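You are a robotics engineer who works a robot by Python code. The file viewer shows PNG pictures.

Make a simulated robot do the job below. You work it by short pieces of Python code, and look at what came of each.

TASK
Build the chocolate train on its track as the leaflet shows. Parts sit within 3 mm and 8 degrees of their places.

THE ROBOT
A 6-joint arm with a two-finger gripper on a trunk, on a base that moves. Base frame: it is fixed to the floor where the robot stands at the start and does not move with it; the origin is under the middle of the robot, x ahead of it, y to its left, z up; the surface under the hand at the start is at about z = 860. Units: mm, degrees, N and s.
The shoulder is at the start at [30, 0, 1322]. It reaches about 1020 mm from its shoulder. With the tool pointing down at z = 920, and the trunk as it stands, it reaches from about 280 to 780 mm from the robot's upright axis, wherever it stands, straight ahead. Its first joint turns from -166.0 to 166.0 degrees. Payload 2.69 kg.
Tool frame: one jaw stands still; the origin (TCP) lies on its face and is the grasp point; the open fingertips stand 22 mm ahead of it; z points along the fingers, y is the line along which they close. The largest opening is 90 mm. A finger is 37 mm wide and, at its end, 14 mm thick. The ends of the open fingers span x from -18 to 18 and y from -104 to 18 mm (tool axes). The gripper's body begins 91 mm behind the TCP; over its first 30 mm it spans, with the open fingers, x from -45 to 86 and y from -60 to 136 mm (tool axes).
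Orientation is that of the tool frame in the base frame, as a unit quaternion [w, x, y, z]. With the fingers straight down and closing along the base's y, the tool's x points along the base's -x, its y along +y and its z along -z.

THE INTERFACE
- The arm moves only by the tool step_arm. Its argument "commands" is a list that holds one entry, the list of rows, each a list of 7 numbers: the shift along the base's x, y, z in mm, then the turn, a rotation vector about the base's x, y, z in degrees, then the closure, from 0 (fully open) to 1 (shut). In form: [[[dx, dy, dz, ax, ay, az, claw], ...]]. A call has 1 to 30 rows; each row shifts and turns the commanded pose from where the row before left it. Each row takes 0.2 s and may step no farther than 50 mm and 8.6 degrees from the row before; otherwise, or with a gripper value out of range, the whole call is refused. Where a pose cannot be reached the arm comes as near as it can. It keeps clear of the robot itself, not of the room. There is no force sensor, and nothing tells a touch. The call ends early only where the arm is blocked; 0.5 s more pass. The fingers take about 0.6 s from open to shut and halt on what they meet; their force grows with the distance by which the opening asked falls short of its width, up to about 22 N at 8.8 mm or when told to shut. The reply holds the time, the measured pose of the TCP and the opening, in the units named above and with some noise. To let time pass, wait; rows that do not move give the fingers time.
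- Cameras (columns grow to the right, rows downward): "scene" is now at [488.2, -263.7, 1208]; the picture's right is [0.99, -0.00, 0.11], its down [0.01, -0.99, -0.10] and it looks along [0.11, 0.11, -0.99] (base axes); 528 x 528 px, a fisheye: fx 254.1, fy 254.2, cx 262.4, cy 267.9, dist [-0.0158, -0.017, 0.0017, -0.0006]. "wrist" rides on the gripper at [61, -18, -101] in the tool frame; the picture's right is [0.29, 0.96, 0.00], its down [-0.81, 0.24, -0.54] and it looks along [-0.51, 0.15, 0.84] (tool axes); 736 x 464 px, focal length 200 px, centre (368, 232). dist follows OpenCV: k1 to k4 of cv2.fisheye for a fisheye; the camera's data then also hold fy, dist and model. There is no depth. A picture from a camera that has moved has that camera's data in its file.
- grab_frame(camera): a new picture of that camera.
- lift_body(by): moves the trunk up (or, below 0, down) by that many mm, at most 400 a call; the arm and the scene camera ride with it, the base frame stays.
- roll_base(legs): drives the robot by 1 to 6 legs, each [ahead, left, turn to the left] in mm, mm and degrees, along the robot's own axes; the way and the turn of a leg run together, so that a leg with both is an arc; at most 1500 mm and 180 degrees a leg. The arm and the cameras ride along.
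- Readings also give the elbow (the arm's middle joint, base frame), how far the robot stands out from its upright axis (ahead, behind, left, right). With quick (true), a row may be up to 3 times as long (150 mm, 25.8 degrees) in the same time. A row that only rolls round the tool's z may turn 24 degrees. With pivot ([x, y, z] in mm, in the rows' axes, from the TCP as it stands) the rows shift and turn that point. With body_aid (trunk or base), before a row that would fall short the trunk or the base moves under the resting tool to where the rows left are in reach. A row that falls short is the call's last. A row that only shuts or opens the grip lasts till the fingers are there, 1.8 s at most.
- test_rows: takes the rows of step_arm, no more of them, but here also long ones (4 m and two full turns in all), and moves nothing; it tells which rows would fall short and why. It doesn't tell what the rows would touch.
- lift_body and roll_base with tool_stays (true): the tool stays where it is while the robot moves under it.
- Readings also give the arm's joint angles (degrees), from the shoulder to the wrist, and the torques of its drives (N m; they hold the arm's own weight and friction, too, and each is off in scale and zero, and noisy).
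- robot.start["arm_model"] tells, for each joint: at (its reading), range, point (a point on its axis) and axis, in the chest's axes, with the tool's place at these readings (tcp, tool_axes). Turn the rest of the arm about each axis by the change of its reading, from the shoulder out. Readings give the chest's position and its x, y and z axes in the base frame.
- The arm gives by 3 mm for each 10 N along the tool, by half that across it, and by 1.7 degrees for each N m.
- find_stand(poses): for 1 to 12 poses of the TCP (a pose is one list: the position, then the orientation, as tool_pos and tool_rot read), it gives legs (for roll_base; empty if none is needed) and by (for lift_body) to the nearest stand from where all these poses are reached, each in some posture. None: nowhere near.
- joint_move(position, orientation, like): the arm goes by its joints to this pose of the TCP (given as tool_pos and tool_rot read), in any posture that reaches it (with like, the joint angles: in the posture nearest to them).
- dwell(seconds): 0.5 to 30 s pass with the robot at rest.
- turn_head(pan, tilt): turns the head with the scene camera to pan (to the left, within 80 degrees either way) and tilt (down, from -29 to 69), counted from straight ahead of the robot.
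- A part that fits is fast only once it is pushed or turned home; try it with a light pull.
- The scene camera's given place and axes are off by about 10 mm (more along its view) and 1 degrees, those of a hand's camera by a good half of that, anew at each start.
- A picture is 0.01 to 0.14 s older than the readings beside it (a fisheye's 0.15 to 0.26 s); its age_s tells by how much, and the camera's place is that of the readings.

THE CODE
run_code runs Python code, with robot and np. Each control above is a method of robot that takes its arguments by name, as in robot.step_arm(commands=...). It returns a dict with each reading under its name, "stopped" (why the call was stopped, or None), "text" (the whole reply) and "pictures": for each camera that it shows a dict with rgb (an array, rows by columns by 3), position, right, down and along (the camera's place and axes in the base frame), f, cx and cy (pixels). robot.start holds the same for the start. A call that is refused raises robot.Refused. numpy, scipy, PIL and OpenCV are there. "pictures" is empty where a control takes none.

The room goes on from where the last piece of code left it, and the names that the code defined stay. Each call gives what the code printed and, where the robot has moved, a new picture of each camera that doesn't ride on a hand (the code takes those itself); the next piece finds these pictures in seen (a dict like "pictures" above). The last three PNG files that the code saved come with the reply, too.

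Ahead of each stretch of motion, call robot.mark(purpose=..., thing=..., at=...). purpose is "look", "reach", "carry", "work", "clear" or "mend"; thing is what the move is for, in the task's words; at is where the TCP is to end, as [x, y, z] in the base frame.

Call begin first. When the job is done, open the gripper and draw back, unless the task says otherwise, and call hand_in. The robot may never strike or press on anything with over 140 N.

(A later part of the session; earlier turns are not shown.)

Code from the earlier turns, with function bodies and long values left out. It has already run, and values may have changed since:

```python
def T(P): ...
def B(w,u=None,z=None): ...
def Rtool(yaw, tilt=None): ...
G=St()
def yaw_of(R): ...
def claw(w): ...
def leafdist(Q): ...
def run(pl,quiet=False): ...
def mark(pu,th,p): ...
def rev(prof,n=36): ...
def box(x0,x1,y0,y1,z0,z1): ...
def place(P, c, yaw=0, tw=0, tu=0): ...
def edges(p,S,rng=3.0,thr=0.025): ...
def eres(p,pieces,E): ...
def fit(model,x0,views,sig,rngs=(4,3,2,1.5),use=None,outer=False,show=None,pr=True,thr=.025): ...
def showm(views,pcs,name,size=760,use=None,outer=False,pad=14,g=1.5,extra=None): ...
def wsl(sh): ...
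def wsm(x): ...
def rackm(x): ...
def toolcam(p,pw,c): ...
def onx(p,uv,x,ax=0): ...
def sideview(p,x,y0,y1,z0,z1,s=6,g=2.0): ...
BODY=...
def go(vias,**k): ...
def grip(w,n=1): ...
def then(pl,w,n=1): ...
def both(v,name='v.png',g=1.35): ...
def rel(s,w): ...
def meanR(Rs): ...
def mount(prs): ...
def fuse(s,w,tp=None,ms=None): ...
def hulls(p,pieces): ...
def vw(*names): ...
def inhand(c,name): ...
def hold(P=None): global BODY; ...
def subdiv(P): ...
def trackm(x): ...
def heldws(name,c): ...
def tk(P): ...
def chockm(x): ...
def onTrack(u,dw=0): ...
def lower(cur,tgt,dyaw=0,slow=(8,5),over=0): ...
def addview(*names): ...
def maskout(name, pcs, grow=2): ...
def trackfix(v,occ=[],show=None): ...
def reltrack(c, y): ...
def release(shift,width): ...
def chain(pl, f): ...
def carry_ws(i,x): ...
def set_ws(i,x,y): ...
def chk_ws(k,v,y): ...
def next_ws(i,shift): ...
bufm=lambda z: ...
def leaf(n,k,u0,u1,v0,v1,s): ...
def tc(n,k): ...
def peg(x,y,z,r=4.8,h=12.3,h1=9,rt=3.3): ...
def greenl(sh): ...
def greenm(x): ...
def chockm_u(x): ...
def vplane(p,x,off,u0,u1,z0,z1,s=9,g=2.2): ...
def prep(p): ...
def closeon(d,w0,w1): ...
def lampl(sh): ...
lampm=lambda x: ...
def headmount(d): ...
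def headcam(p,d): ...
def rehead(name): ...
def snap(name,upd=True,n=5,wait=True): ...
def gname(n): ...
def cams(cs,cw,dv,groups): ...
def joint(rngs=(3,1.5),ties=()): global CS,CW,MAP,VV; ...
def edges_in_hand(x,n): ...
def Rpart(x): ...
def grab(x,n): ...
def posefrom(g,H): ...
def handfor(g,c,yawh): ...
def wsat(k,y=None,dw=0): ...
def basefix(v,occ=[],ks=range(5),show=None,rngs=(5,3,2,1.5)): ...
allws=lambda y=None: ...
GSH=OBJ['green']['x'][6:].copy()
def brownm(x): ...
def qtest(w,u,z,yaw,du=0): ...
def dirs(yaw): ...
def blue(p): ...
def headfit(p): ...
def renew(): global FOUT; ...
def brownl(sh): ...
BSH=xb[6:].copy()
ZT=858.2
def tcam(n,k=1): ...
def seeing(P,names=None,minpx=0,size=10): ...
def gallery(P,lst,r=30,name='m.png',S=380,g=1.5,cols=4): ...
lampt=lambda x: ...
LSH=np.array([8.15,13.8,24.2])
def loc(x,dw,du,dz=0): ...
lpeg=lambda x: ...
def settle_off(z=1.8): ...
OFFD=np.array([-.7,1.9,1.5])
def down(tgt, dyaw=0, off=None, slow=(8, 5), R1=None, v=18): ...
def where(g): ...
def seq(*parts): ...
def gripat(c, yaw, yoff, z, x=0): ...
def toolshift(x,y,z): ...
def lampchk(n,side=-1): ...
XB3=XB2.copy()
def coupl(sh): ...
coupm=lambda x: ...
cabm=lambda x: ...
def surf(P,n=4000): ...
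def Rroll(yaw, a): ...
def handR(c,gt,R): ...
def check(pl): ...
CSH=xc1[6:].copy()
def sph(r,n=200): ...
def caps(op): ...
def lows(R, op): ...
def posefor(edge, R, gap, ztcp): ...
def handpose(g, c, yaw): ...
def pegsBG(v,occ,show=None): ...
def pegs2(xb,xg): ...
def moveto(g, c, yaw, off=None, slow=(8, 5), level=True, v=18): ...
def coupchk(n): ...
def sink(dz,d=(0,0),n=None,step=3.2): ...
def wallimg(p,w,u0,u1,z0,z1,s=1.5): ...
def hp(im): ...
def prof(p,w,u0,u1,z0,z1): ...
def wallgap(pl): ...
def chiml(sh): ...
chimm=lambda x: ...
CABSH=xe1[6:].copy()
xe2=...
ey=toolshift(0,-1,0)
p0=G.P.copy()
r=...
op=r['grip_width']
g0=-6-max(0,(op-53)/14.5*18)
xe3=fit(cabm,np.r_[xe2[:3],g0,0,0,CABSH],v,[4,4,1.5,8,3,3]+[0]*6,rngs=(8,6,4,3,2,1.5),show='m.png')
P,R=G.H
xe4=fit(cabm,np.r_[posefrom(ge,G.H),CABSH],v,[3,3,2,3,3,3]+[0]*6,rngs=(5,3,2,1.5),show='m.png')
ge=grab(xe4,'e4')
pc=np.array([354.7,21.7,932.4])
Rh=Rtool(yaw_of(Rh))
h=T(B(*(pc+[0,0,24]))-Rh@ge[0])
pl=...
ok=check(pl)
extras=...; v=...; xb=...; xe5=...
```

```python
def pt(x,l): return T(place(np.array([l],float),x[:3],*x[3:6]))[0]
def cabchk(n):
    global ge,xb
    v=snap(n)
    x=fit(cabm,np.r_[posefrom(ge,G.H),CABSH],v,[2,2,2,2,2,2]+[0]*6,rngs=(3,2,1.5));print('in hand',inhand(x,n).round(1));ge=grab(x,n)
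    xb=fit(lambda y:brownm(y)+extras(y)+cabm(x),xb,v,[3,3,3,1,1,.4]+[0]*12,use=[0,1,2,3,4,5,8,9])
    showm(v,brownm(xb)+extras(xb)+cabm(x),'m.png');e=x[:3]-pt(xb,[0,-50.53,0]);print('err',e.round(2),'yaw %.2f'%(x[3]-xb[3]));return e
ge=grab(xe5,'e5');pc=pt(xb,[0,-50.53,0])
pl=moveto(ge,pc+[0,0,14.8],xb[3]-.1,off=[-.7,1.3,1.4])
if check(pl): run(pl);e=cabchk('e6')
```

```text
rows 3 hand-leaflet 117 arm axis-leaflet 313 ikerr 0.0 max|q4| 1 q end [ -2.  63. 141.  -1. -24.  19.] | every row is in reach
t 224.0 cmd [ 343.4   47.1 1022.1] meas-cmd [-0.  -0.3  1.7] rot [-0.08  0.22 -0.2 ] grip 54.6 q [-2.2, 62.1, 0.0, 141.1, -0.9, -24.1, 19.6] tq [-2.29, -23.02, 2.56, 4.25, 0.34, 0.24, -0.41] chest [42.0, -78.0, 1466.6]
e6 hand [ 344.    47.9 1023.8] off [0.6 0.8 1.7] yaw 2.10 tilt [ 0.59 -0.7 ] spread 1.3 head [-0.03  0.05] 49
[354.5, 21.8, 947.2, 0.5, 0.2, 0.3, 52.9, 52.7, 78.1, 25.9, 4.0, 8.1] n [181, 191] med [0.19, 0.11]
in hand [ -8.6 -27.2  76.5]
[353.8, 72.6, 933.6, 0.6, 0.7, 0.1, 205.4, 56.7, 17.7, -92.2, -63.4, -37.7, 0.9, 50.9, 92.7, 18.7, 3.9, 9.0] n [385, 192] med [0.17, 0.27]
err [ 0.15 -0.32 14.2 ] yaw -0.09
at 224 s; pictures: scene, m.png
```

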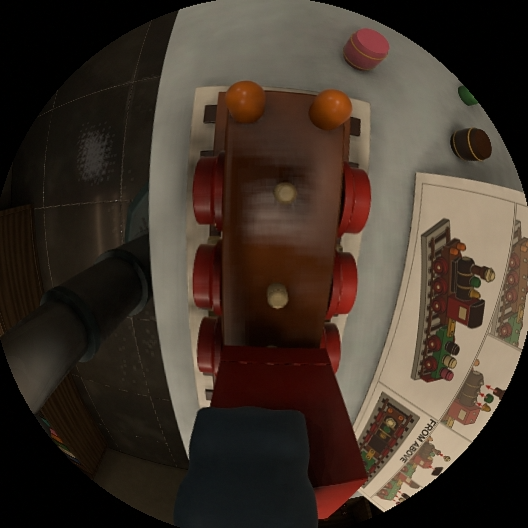

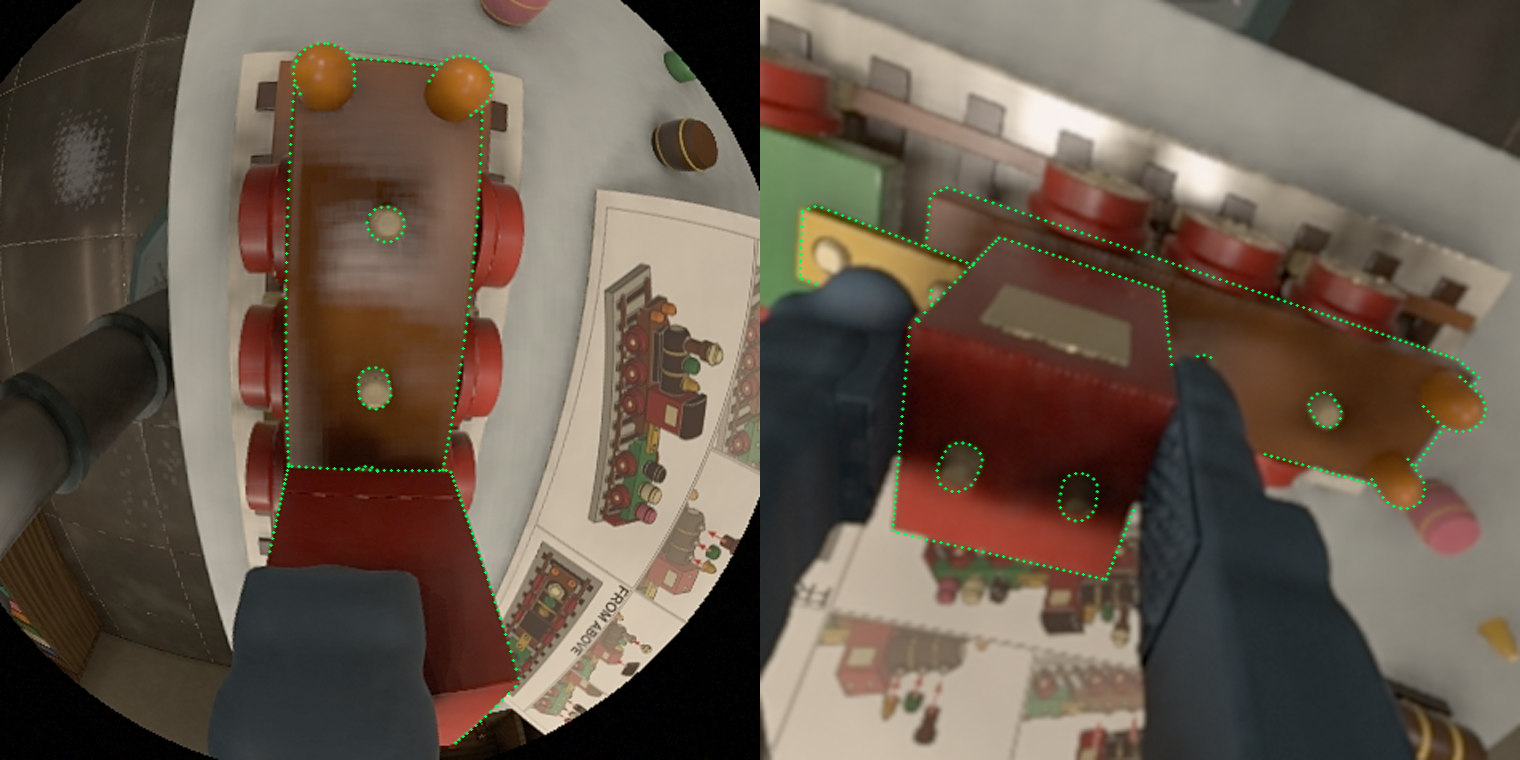

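```python
sink(7.2,(-.1,.2));e=cabchk('e7')
if e[2]<8.8 and np.hypot(*e[:2])<1.5:
    sink(e[2]+.2,-e[:2]*.6);e=cabchk('e8')
```

```text
t 225.4 cmd [ 343.3   47.3 1014.9] meas-cmd [-1.2  1.4  0.2] rot [-0.08  0.22 -0.2 ] grip 54.6 q [-2.5, 63.4, 0.0, 140.4, -0.8, -24.7, 19.9] tq [-1.11, -23.09, 2.35, 4.69, 0.24, 0.21, -0.51] chest [42.0, -77.7, 1466.6]
e7 hand [ 343.1   48.4 1015.9] off [-0.2  1.1  1. ] yaw 2.06 tilt [ 0.59 -0.69] spread 0.8 head [-0.03  0.05] 49
[353.6, 22.4, 939.2, 0.4, 0.3, 0.3, 52.9, 52.7, 78.1, 25.9, 4.0, 8.1] n [171, 186] med [0.16, 0.11]
in hand [ -8.6 -27.1  76.5]
[353.9, 72.6, 932.9, 0.7, 0.6, -0.4, 205.4, 56.7, 17.7, -92.2, -63.4, -37.7, 0.9, 50.9, 92.7, 18.7, 3.9, 9.0] n [368, 194] med [0.23, 0.29]
err [-0.92  0.39  6.78] yaw -0.26
t 226.8 cmd [ 343.9   47.1 1007.9] meas-cmd [-0.8  2.1  1.9] rot [-0.08  0.22 -0.2 ] grip 54.6 q [-2.5, 64.3, 0.0, 139.6, -0.8, -24.9, 19.8] tq [-1.65, -22.72, 2.19, 4.73, 0.26, 0.23, -0.42] chest [42.1, -77.8, 1466.6]
e8 hand [ 343.4   49.2 1010.5] off [-0.5  2.1  2.6] yaw 2.09 tilt [ 0.57 -0.68] spread 0.6 head [-0.03  0.05] 50
[353.8, 23.1, 933.8, 0.5, 0.2, 0.3, 52.9, 52.7, 78.1, 25.9, 4.0, 8.1] n [152, 189] med [0.19, 0.14]
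in hand [ -8.5 -27.2  76.6]
[353.3, 73.1, 932.8, 0.7, 0.7, -0.5, 205.4, 56.7, 17.7, -92.2, -63.4, -37.7, 0.9, 50.9, 92.7, 18.7, 3.9, 9.0] n [382, 198] med [0.18, 0.31]
err [-0.07  0.53  1.5 ] yaw -0.18
at 227 s; pictures: scene, m.png
```

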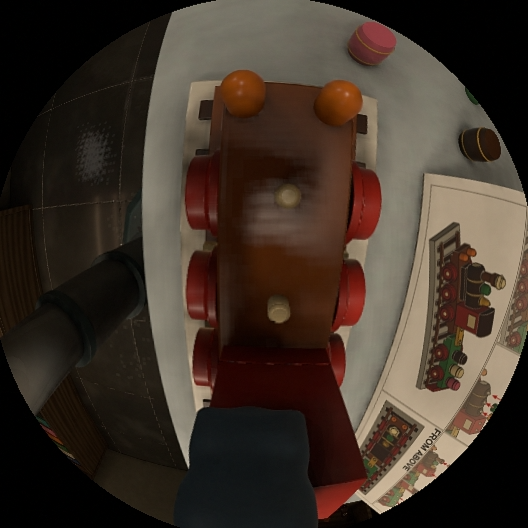

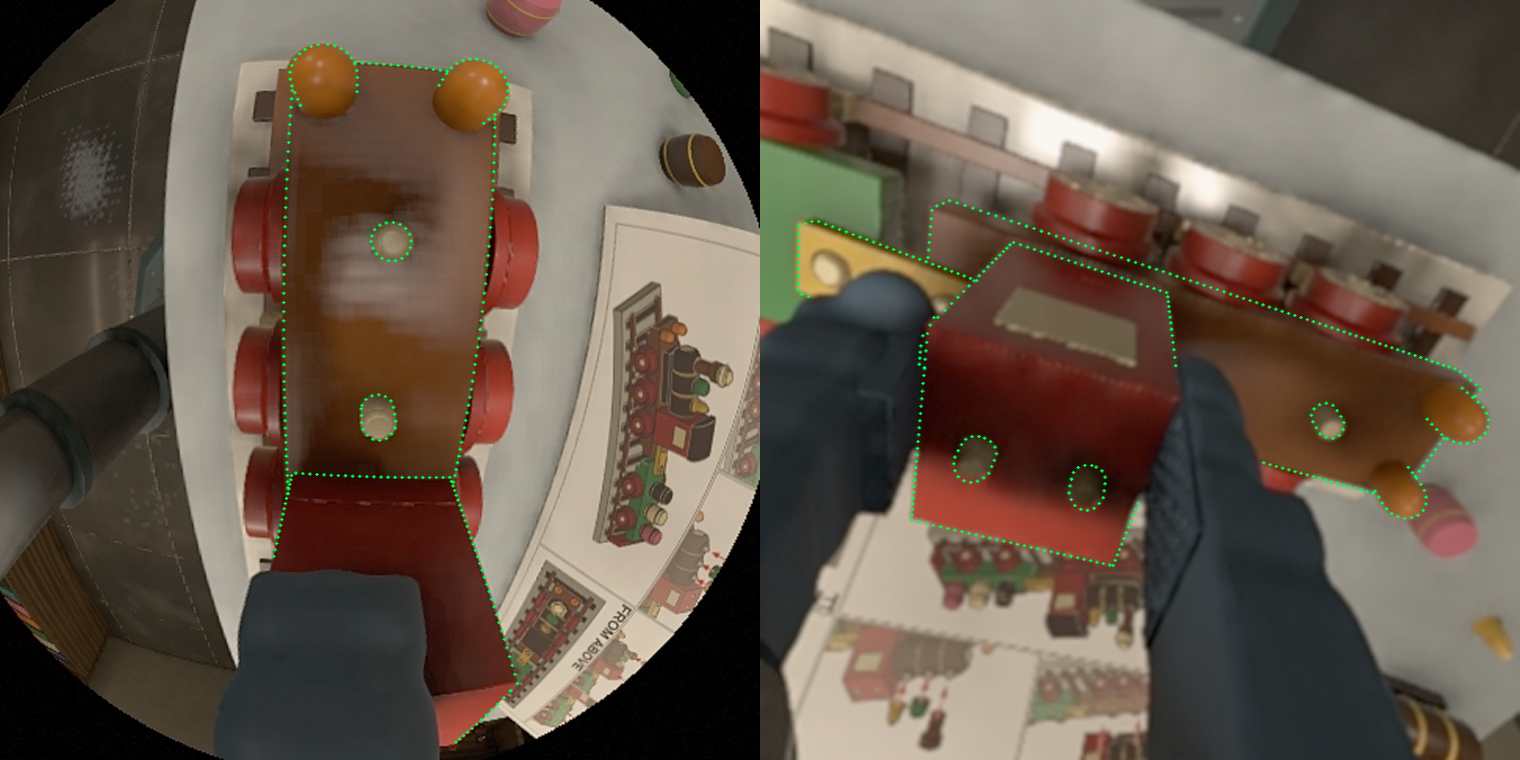

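```python
run([(G.P+B(0,-.3,-1.8),G.R,G.c)],quiet=True)
mark('clear','red cab',(343.4,50.5,1045));run([(G.P,G.R,claw(54)),(G.P,G.R,claw(62))]);hold(None)
e=cabchk('e9')
L_=seeing((603,357,890));print(L_[:40])
gallery((603,357,890),L_[:16],r=70,S=400,cols=4,g=1.7,name='m2.png')
```

```text
t 228.6 cmd [ 343.9   46.8 1006.1] meas-cmd [1.2 1.1 1.3] rot [-0.57  0.36 -0.31] grip 62.6 q [-2.7, 64.6, 0.0, 139.3, 0.1, -24.7, 19.1] tq [-2.2, -22.58, 2.27, 5.3, 0.42, 0.09, -0.48] chest [41.9, -77.8, 1466.6]
e9 hand [ 344.5   48.  1008. ] off [0.7 1.2 1.9] yaw 2.08 tilt [ 0.12 -0.76] spread 0.8 head [-0.03  0.05] 50
[354.5, 21.7, 932.6, 0.4, 0.1, 0.4, 52.9, 52.7, 78.1, 25.9, 4.0, 8.1] n [154, 198] med [0.17, 0.17]
in hand [ -8.  -26.8  75.5]
[354.0, 72.3, 932.5, 0.6, 0.6, -0.3, 205.4, 56.7, 17.7, -92.2, -63.4, -37.7, 0.9, 50.9, 92.7, 18.7, 3.9, 9.0] n [398, 197] med [0.16, 0.33]
err [-0.06 -0.12  0.61] yaw -0.19
[(244, '3', 0), (246, 'l2', 1), (248, 'l3', 1), (276, 'l1', 1), (338, '3', 1), (338, '4', 1), (453, 'd1', 1), (460, 'h1', 1), (488, 'd2', 1), (493, 'h2', 1), (507, '2', 0), (511, 'e9', 1), (512, 'e8', 1), (515, 'e7', 1), (518, 'e6', 1), (520, 'e5', 1), (532, '0', 0), (581, 'h3', 1), (623, '1', 0), (657, '2', 1), (711, '0', 1), (793, '1', 1)]
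at 229 s; pictures: scene, m.png, m2.png
```

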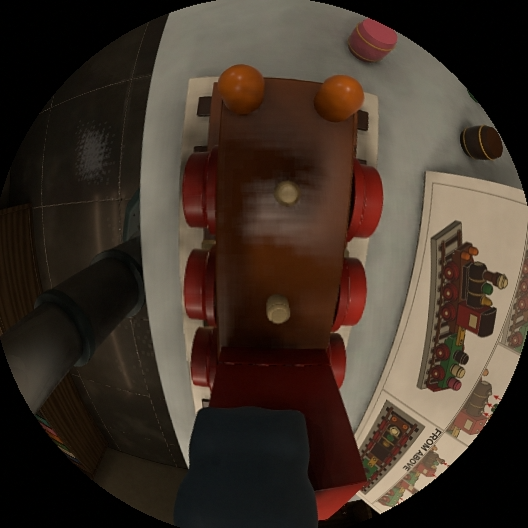

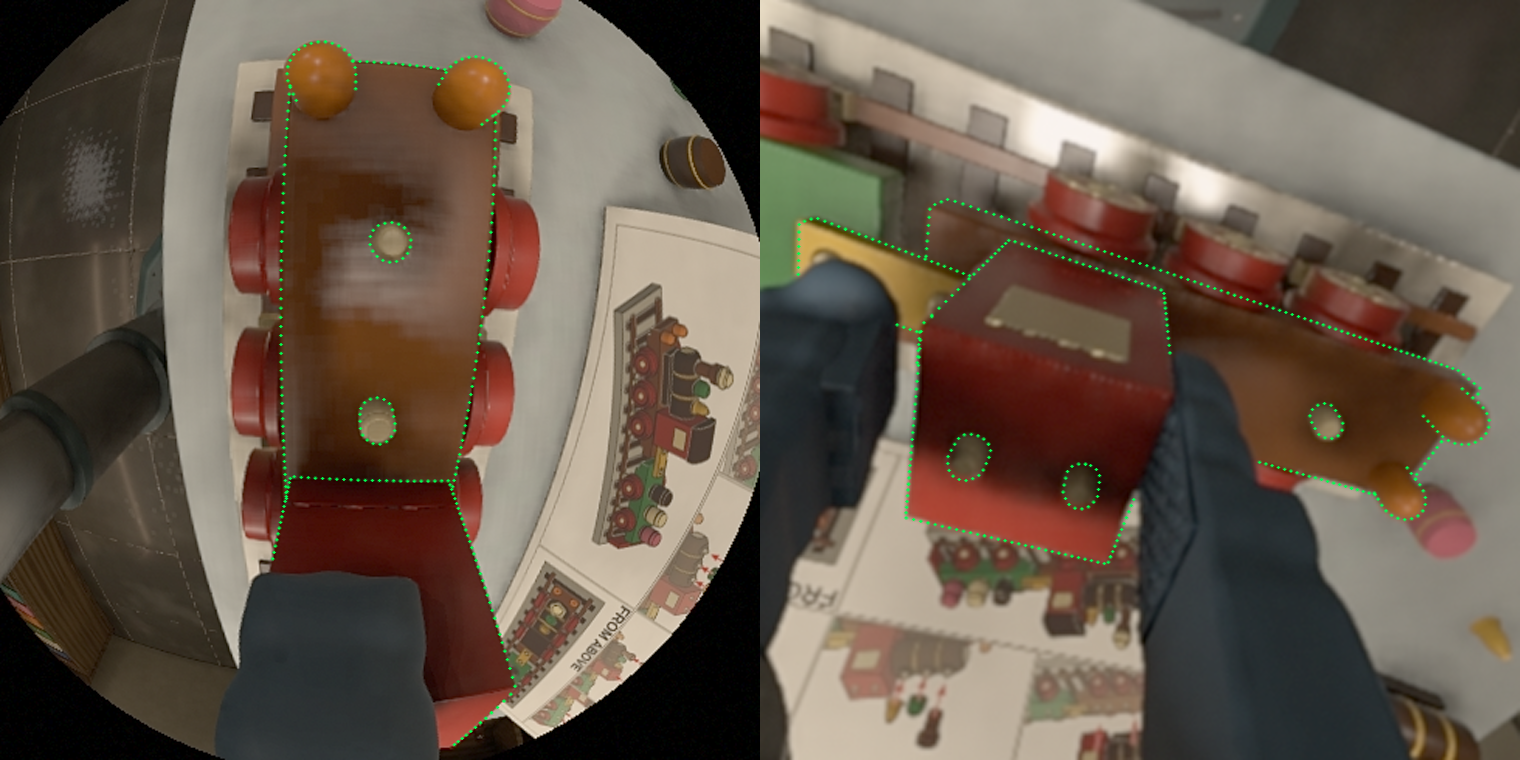

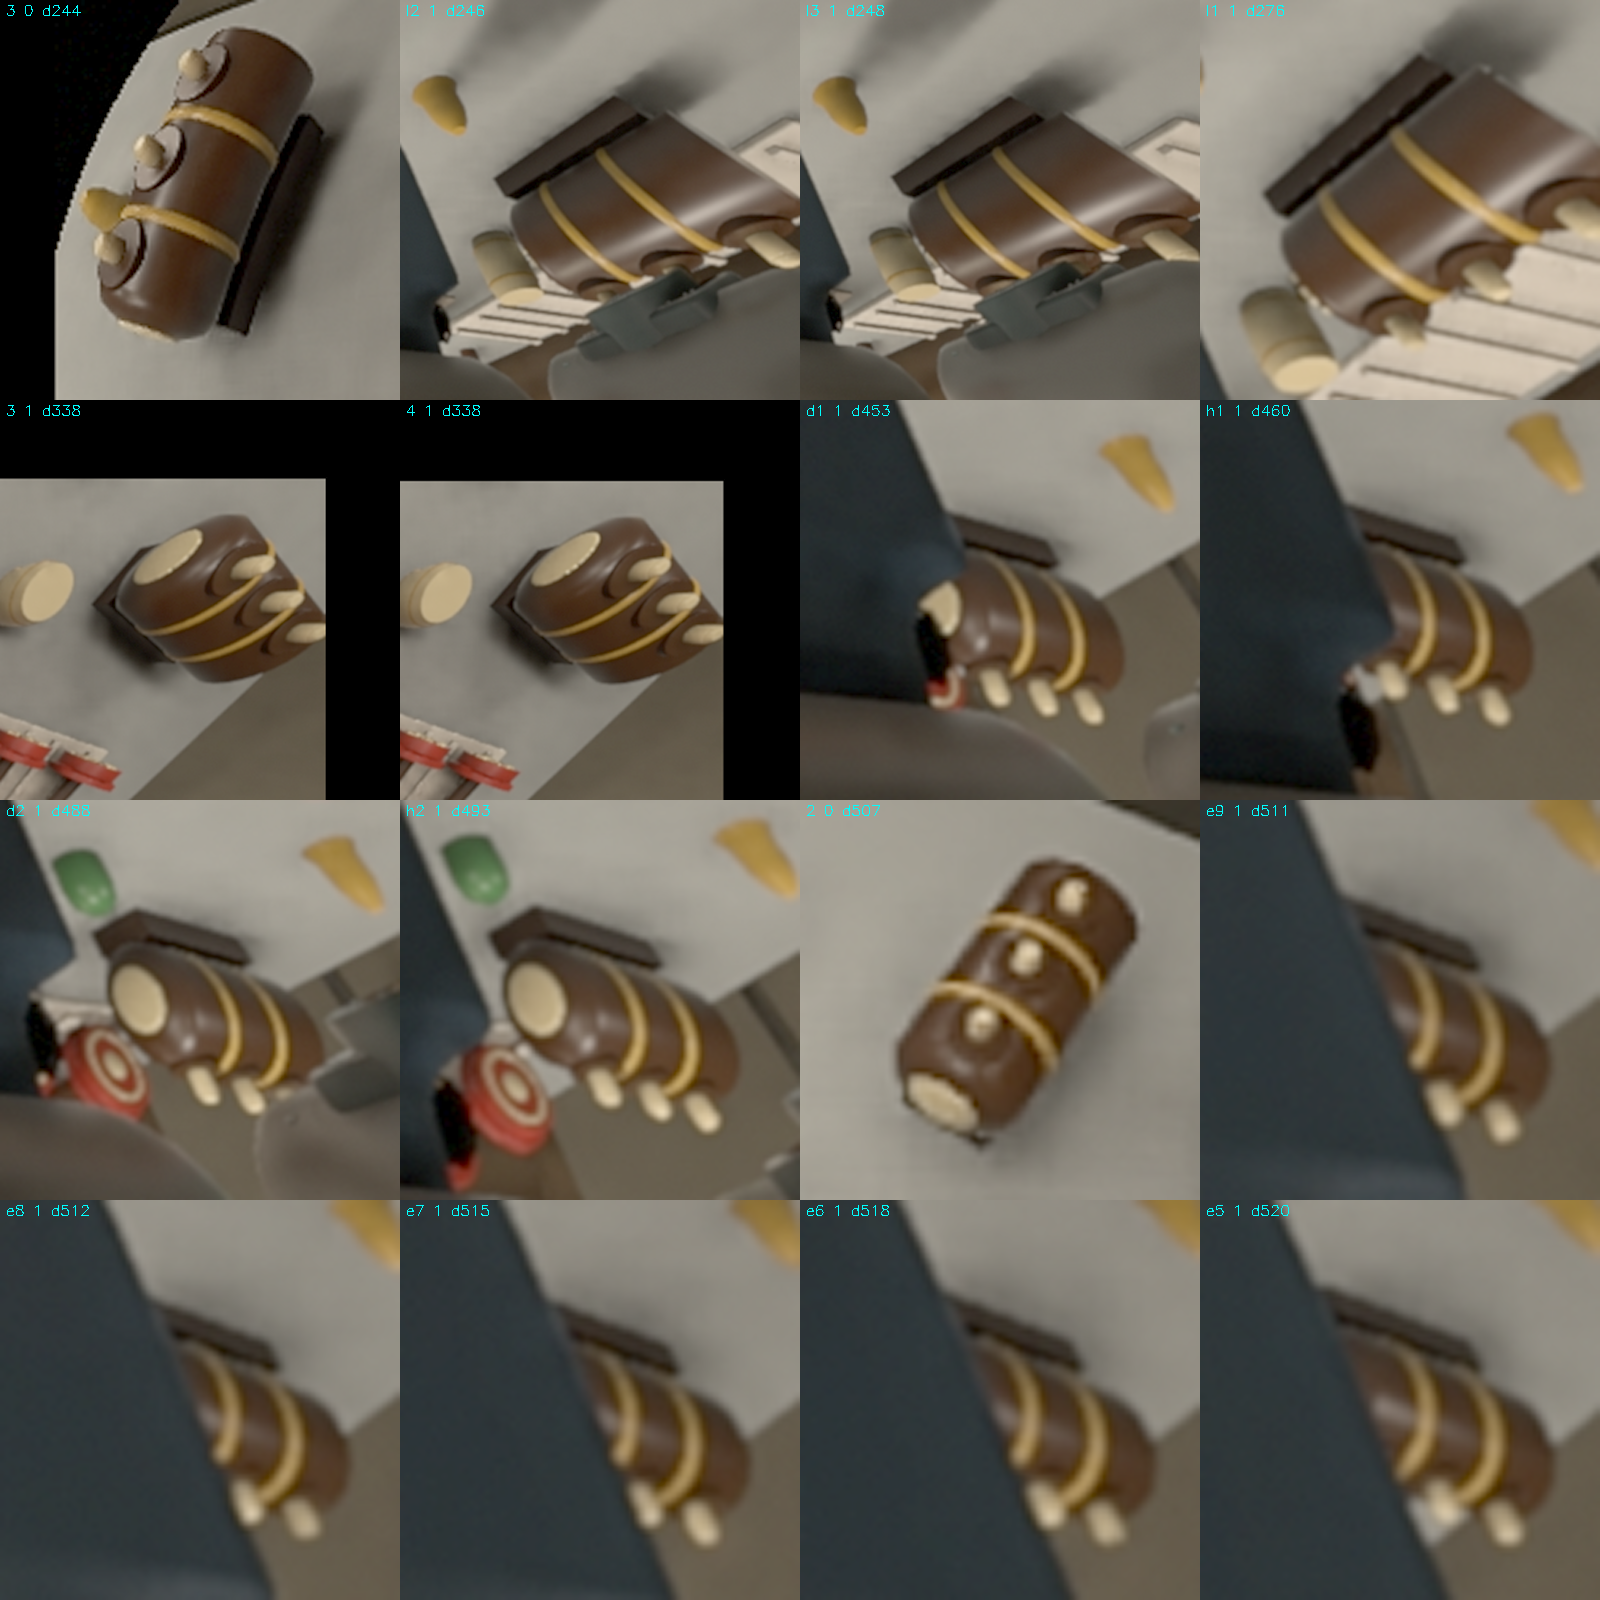

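```python
XE=np.r_[posefrom(ge,G.H),CABSH]
def boill(sh):
    Wb,Lb,hb,R,zc,yr,yf,yn,rn,Hb,rb,p0,pp=sh
    cyl=rev([(R,yr),(R,yf),(R*.55+rn*.45+1.2,(yf+yn)/2+.8),(rn,yn)],40)[:,[0,2,1]]+[0,0,zc]
    return [box(-Wb/2,Wb/2,-Lb/2,Lb/2,0,hb),cyl]+[peg(0,p0+k*pp,Hb,*GSH[5:]) for k in(1,0,-1)]+[rev([(rb,Hb-5),(rb,Hb)],24)+[0,p0+k*pp,0] for k in(1,0,-1)]
boilm=lambda x:[place(P,x[:3],x[3],x[4],x[5]) for P in boill(x[6:])]
cv=[vw('3')[0],vw('l1')[1],vw('3')[1],vw('2')[0],vw('h2')[1],vw('l2')[1]]
x0=np.r_[604,358,ZT,168.3,0,0, 34,86,13,24,36,-47,40,48,14,62,11,0,30]
showm(cv[:4],boilm(x0),'m2.png',size=600)
xbo=fit(boilm,x0,cv[:5],[6,6,0,4,0,0, 6,6,3,3,4,4,4,4,3,4,1,3,1],rngs=(9,7,5,4,3,2,1.5),use=range(5));showm(cv[:4],boilm(xbo),'m.png')
```

```text
[605.6, 360.2, 858.2, 169.2, 0.0, 0.0, 31.5, 78.7, 12.0, 24.2, 36.5, -45.9, 40.0, 48.0, 11.8, 59.0, 11.0, 0.7, 29.6] n [176, 233, 295, 96, 138] med [0.75, 0.27, 0.28, 0.43, 0.28]
at 229 s; pictures: m2.png, m.png
```

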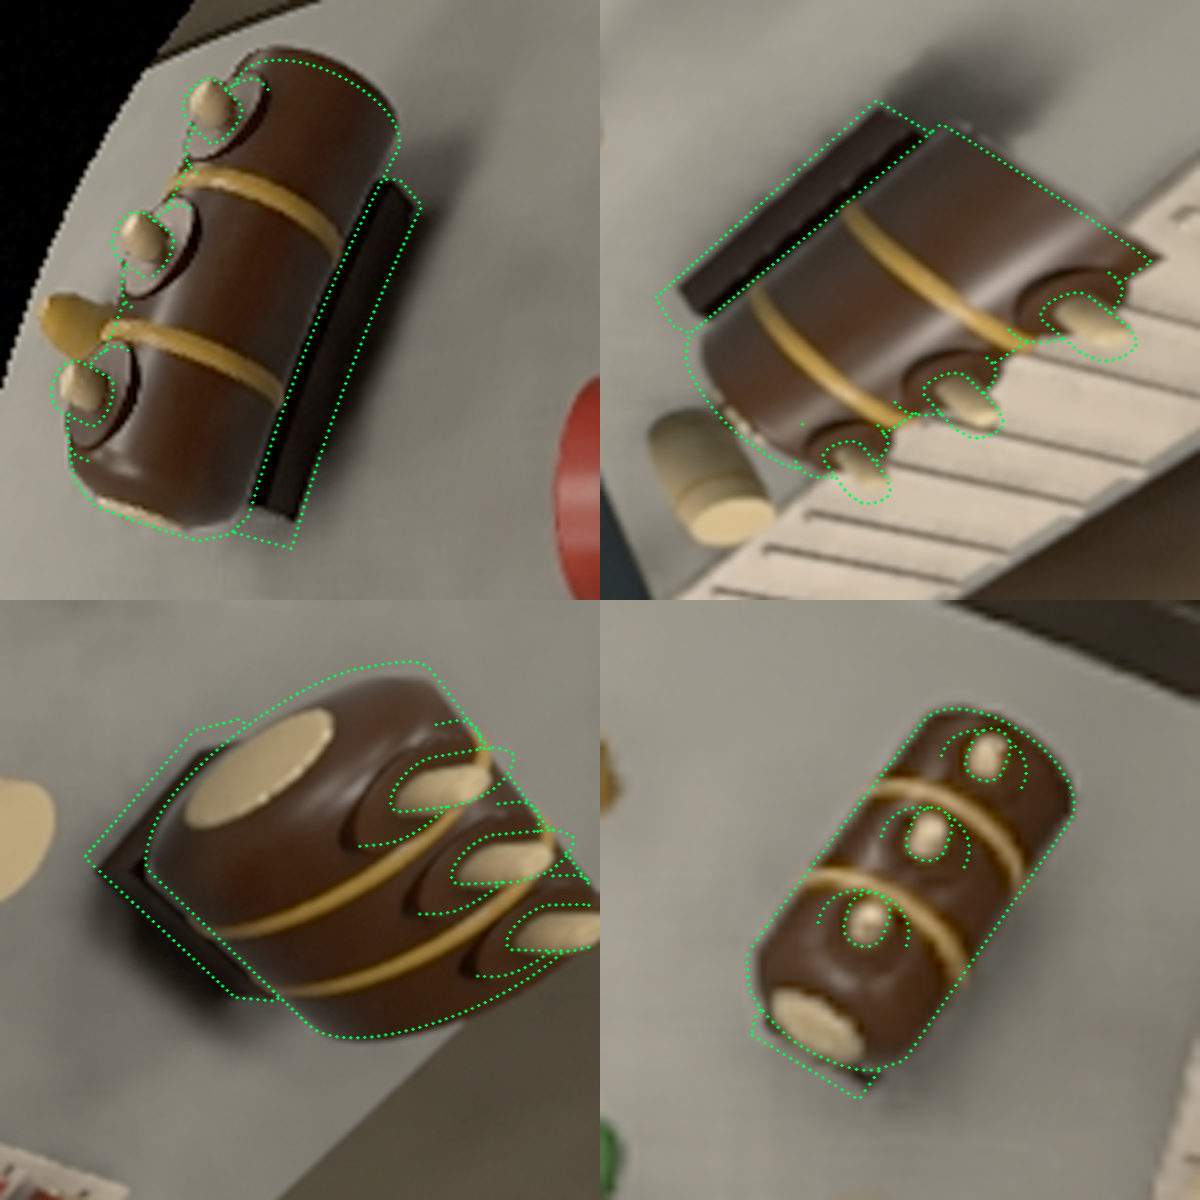

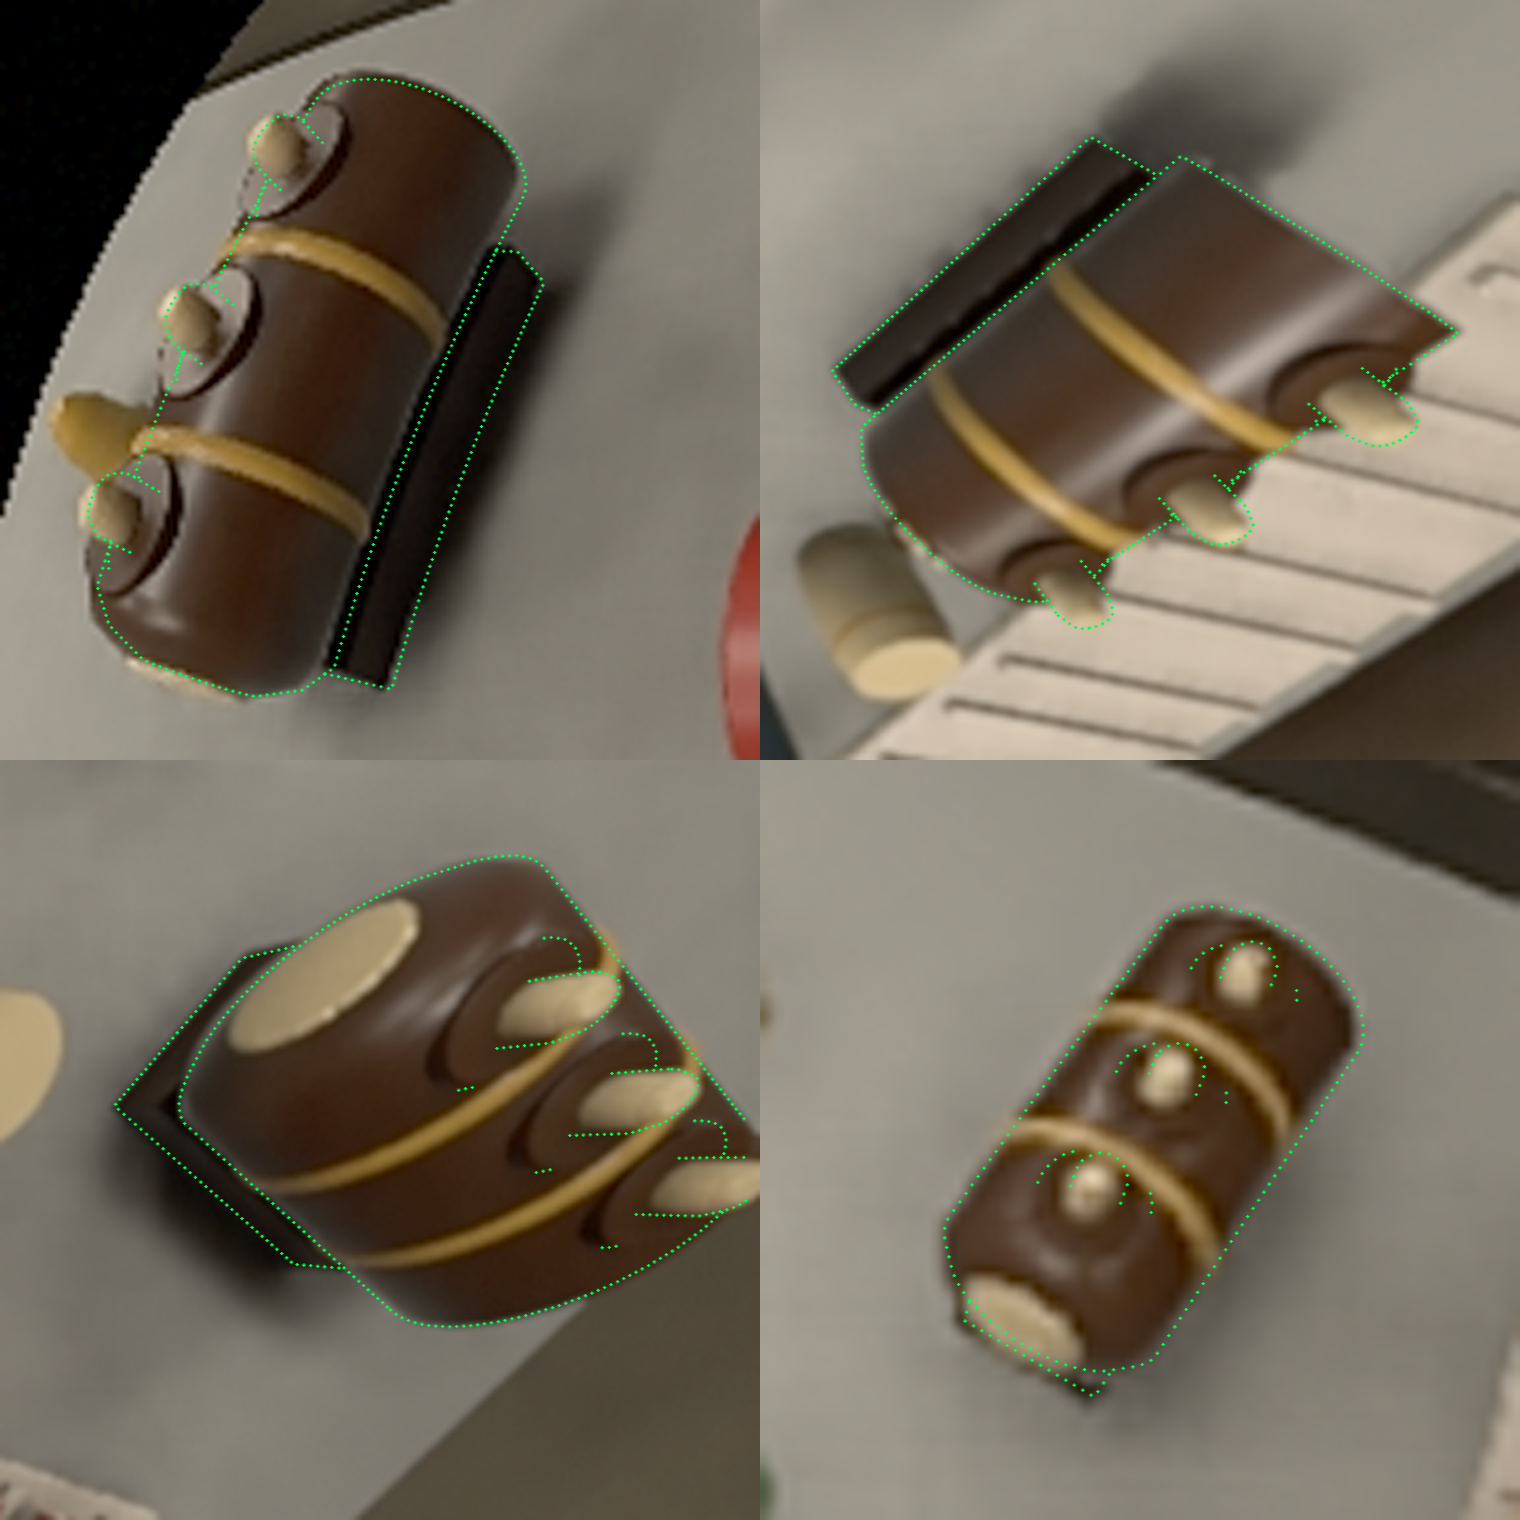

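```python
def boill(sh):
    Wb,Lb,hb,R,zc,yr,yf,yn,rn,Hb,rb,p0,pp,pr,ph=sh
    cyl=rev([(R,yr),(R,yf),(R*.55+rn*.45+1.6,(yf+yn)/2+.8),(rn,yn)],48)[:,[0,2,1]]+[0,0,zc]
    return [box(-Wb/2,Wb/2,-Lb/2,Lb/2,0,hb),cyl]+[peg(0,p0+k*pp,Hb,pr,ph,ph-2.4,pr-1) for k in(1,0,-1)]+[rev([(rb,Hb-5),(rb,Hb)],24)+[0,p0+k*pp,0] for k in(1,0,-1)]
xbo=np.r_[xbo,4,9];xbo[15]=62
YBo=xbo[3]-90
h=gripat(xbo,YBo,24.2+5,ZT+36.5+3);print(h,qtest(*h,YBo))
G.off=B(*OFFD)
pl=go([(344.5,50,1068),(420,270,1068),(h[0],h[1],1040),(h[0],h[1],975)],yaw=YBo,yspan=(.2,.9),rspan=(.05,.2),width=62,rad=42,vstart=(15,10),v=45,acc=15)
pl=[(G.P+B(0,1.2,2),G.R,G.c)]+pl[1:]
ok=check(pl);print([T(p).round().tolist() for p,R,c in pl[:7]])
if ok:
    mark('reach','boiler',h);run(pl);v=snap('f1')
    xf1=fit(boilm,xbo,v,[4,4,1,3,0,0, 2,2,1,1,2,2,3,2,3,2,1,2,.5,.5,1],rngs=(5,4,3,2,1.5),use=range(5),show='m.png');both(v)
```

```text
[576.87365477 365.71894057 897.7       ] (array([-21.,  90.,  58.,   0.,  32., -39.]), np.float64(0.0), 208)
rows 22 hand-leaflet 96 arm axis-leaflet 227 ikerr 0.0 max|q4| 9 q end [-22.  79.  69.   0.  32. -39.] | every row is in reach
[[344.0, 48.0, 1008.0], [344.0, 47.0, 1024.0], [346.0, 51.0, 1045.0], [355.0, 76.0, 1065.0], [365.0, 105.0, 1066.0], [373.0, 128.0, 1066.0], [381.0, 152.0, 1066.0]]
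t 234.4 cmd [577.6 363.8 973.5] meas-cmd [-0.6  2.1  0.6] rot [-0.23 -0.26 -0.32] grip 62.6 q [-22.0, 78.1, 0.0, 69.8, -0.7, 31.8, -37.5] tq [-1.37, -34.66, 2.33, -5.32, 0.37, 0.1, -0.5] chest [42.6, -74.3, 1465.6]
f1 hand [577.9 366.1 975.3] off [0.3 2.3 1.8] yaw 78.72 tilt [-0.24 -0.53] spread 0.6 head [-0.48 -0.05] 46
[606.8, 358.8, 858.2, 169.2, 0.0, 0.0, 33.3, 79.3, 12.8, 23.6, 36.2, -47.4, 41.2, 46.0, 17.0, 63.3, 11.0, 0.8, 29.8, 4.1, 9.3] n [231, 216] med [0.16, 0.14]
at 235 s; pictures: scene, m.png, v.png
```

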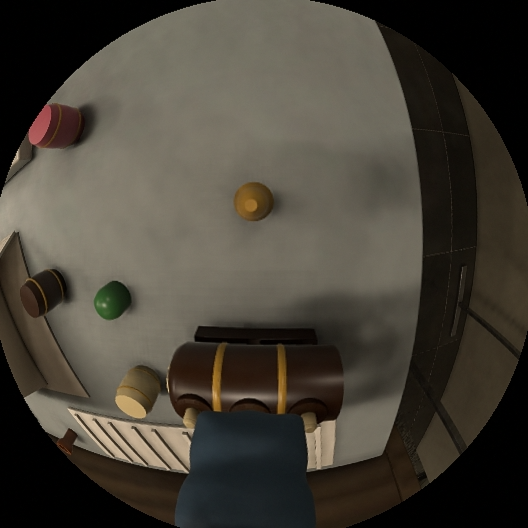

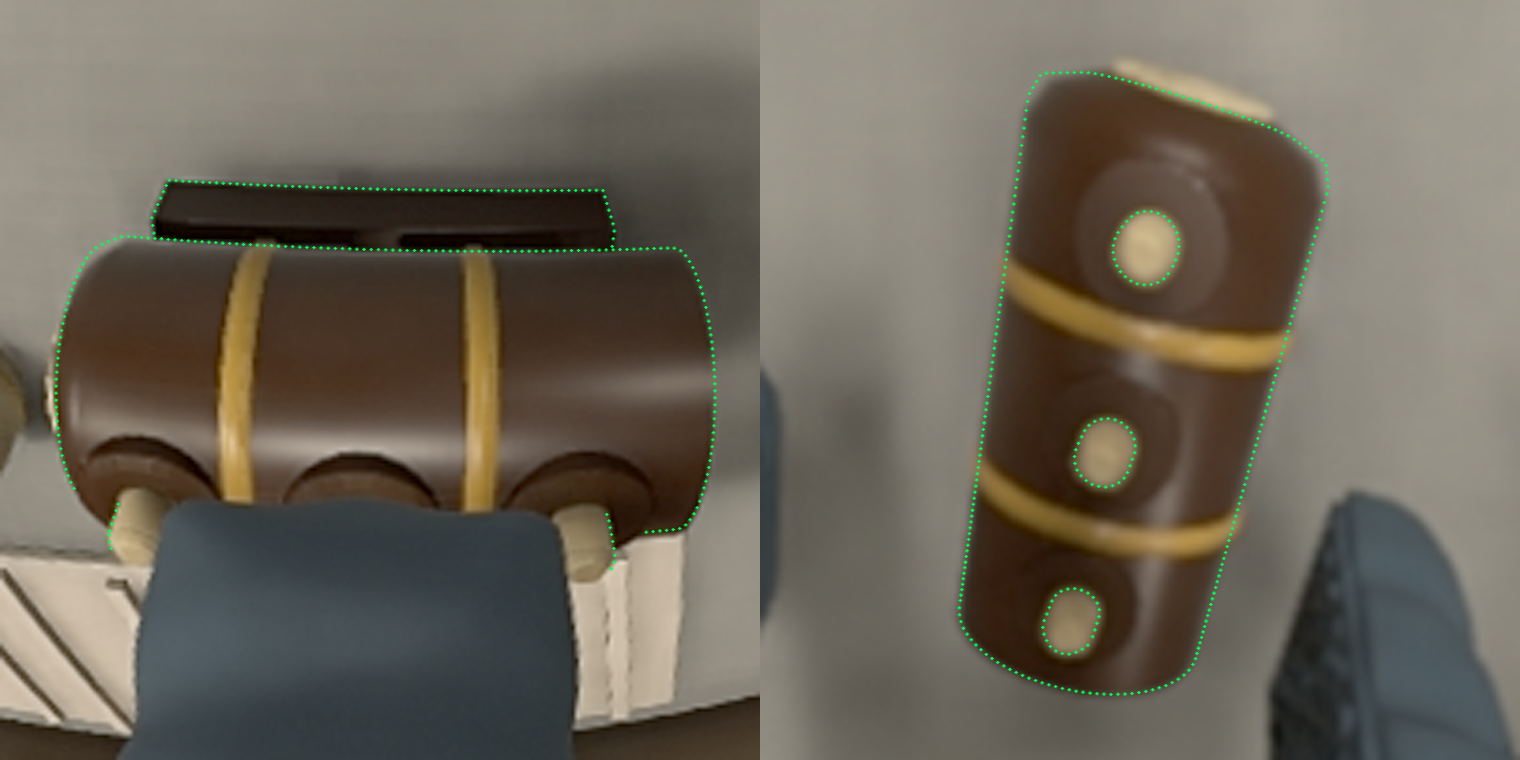

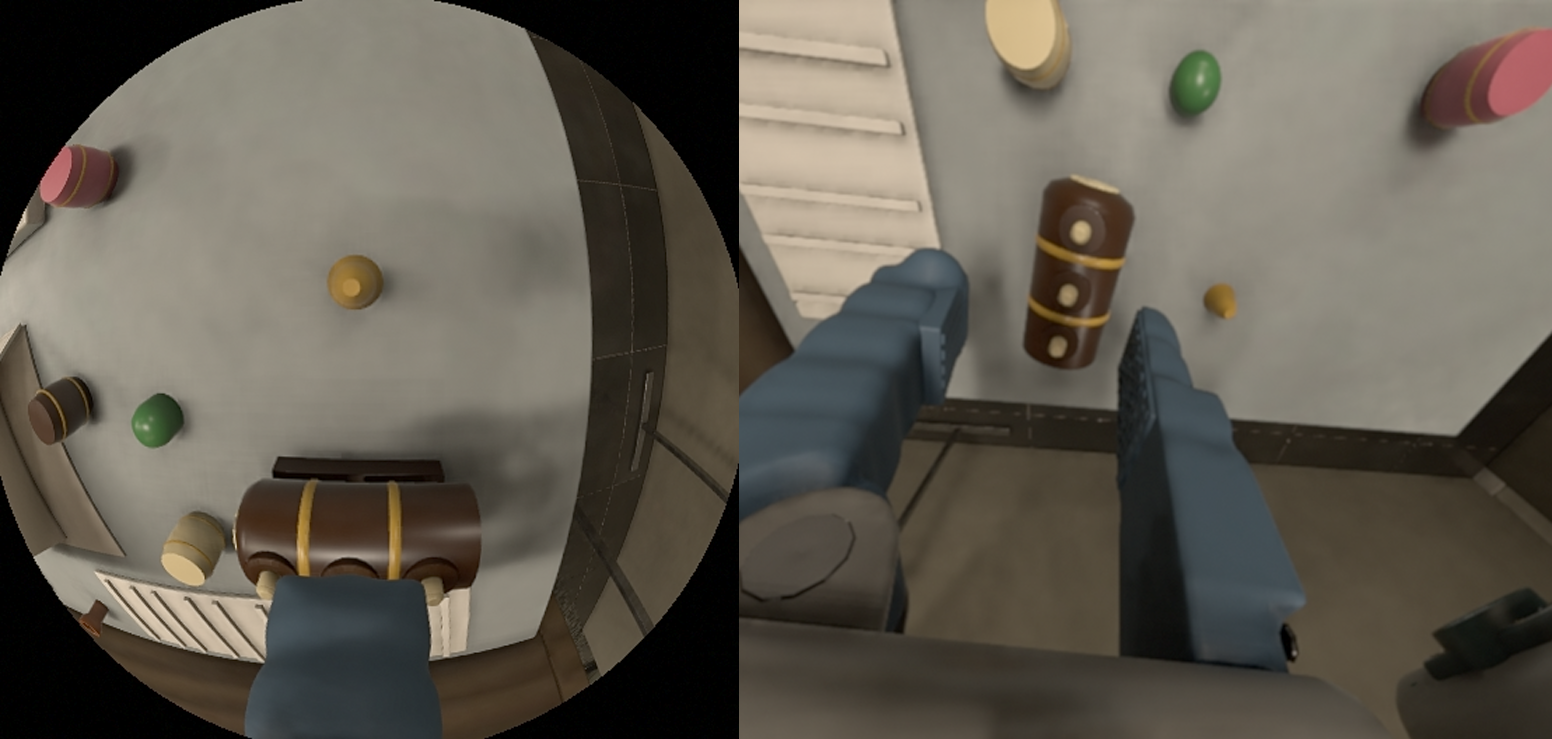

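```python
BOSH=xf1[6:].copy()
yh=xf1[3]-90;h=gripat(xf1,yh,23.6+4.2,xf1[2]+36.2+2.5)
pl=down(h,dyaw=yh-yaw_of(G.H[1]),off=[0,2.2,1.6],slow=(8,6),v=22)
if check(pl):
    run(pl);v=snap('f2')
    xf2=fit(boilm,xf1,v,[3,3,1,2,0,0, .5,1,1,.5,.5,1,2,1,2,.5,0,1,.3,.3,.5],rngs=(4,3,2,1.5),use=range(5),show='m.png');print(inhand(pt(xf2,[0,0,36.2]),'f2').round(1))
```

```text
rows 7 hand-leaflet 108 arm axis-leaflet 203 ikerr 0.0 max|q4| 0 q end [-21.  90.  58.   0.  32. -40.] | every row is in reach
t 236.8 cmd [579.5 361.8 895.3] meas-cmd [-0.9  1.7  2.3] rot [-0.31 -0.19 -0.23] grip 62.6 q [-21.7, 88.9, 0.0, 59.3, -0.8, 31.7, -38.2] tq [-1.96, -34.75, 2.48, -5.01, 0.18, 0.12, -0.38] chest [42.7, -74.4, 1465.6]
f2 hand [579.  363.8 897.6] off [-0.5  2.   2.4] yaw 79.26 tilt [-0.3  -0.44] spread 1.2 head [-0.49 -0.01] 50
[606.6, 359.6, 858.9, 169.2, 0.0, 0.0, 33.2, 78.9, 12.8, 23.6, 36.7, -46.7, 39.4, 47.2, 13.7, 60.7, 11.0, -0.9, 30.5, 4.4, 9.0] n [142, 309] med [0.09, 0.12]
[ -1.  -27.9   2.8]
at 237 s; pictures: scene, m.png
```

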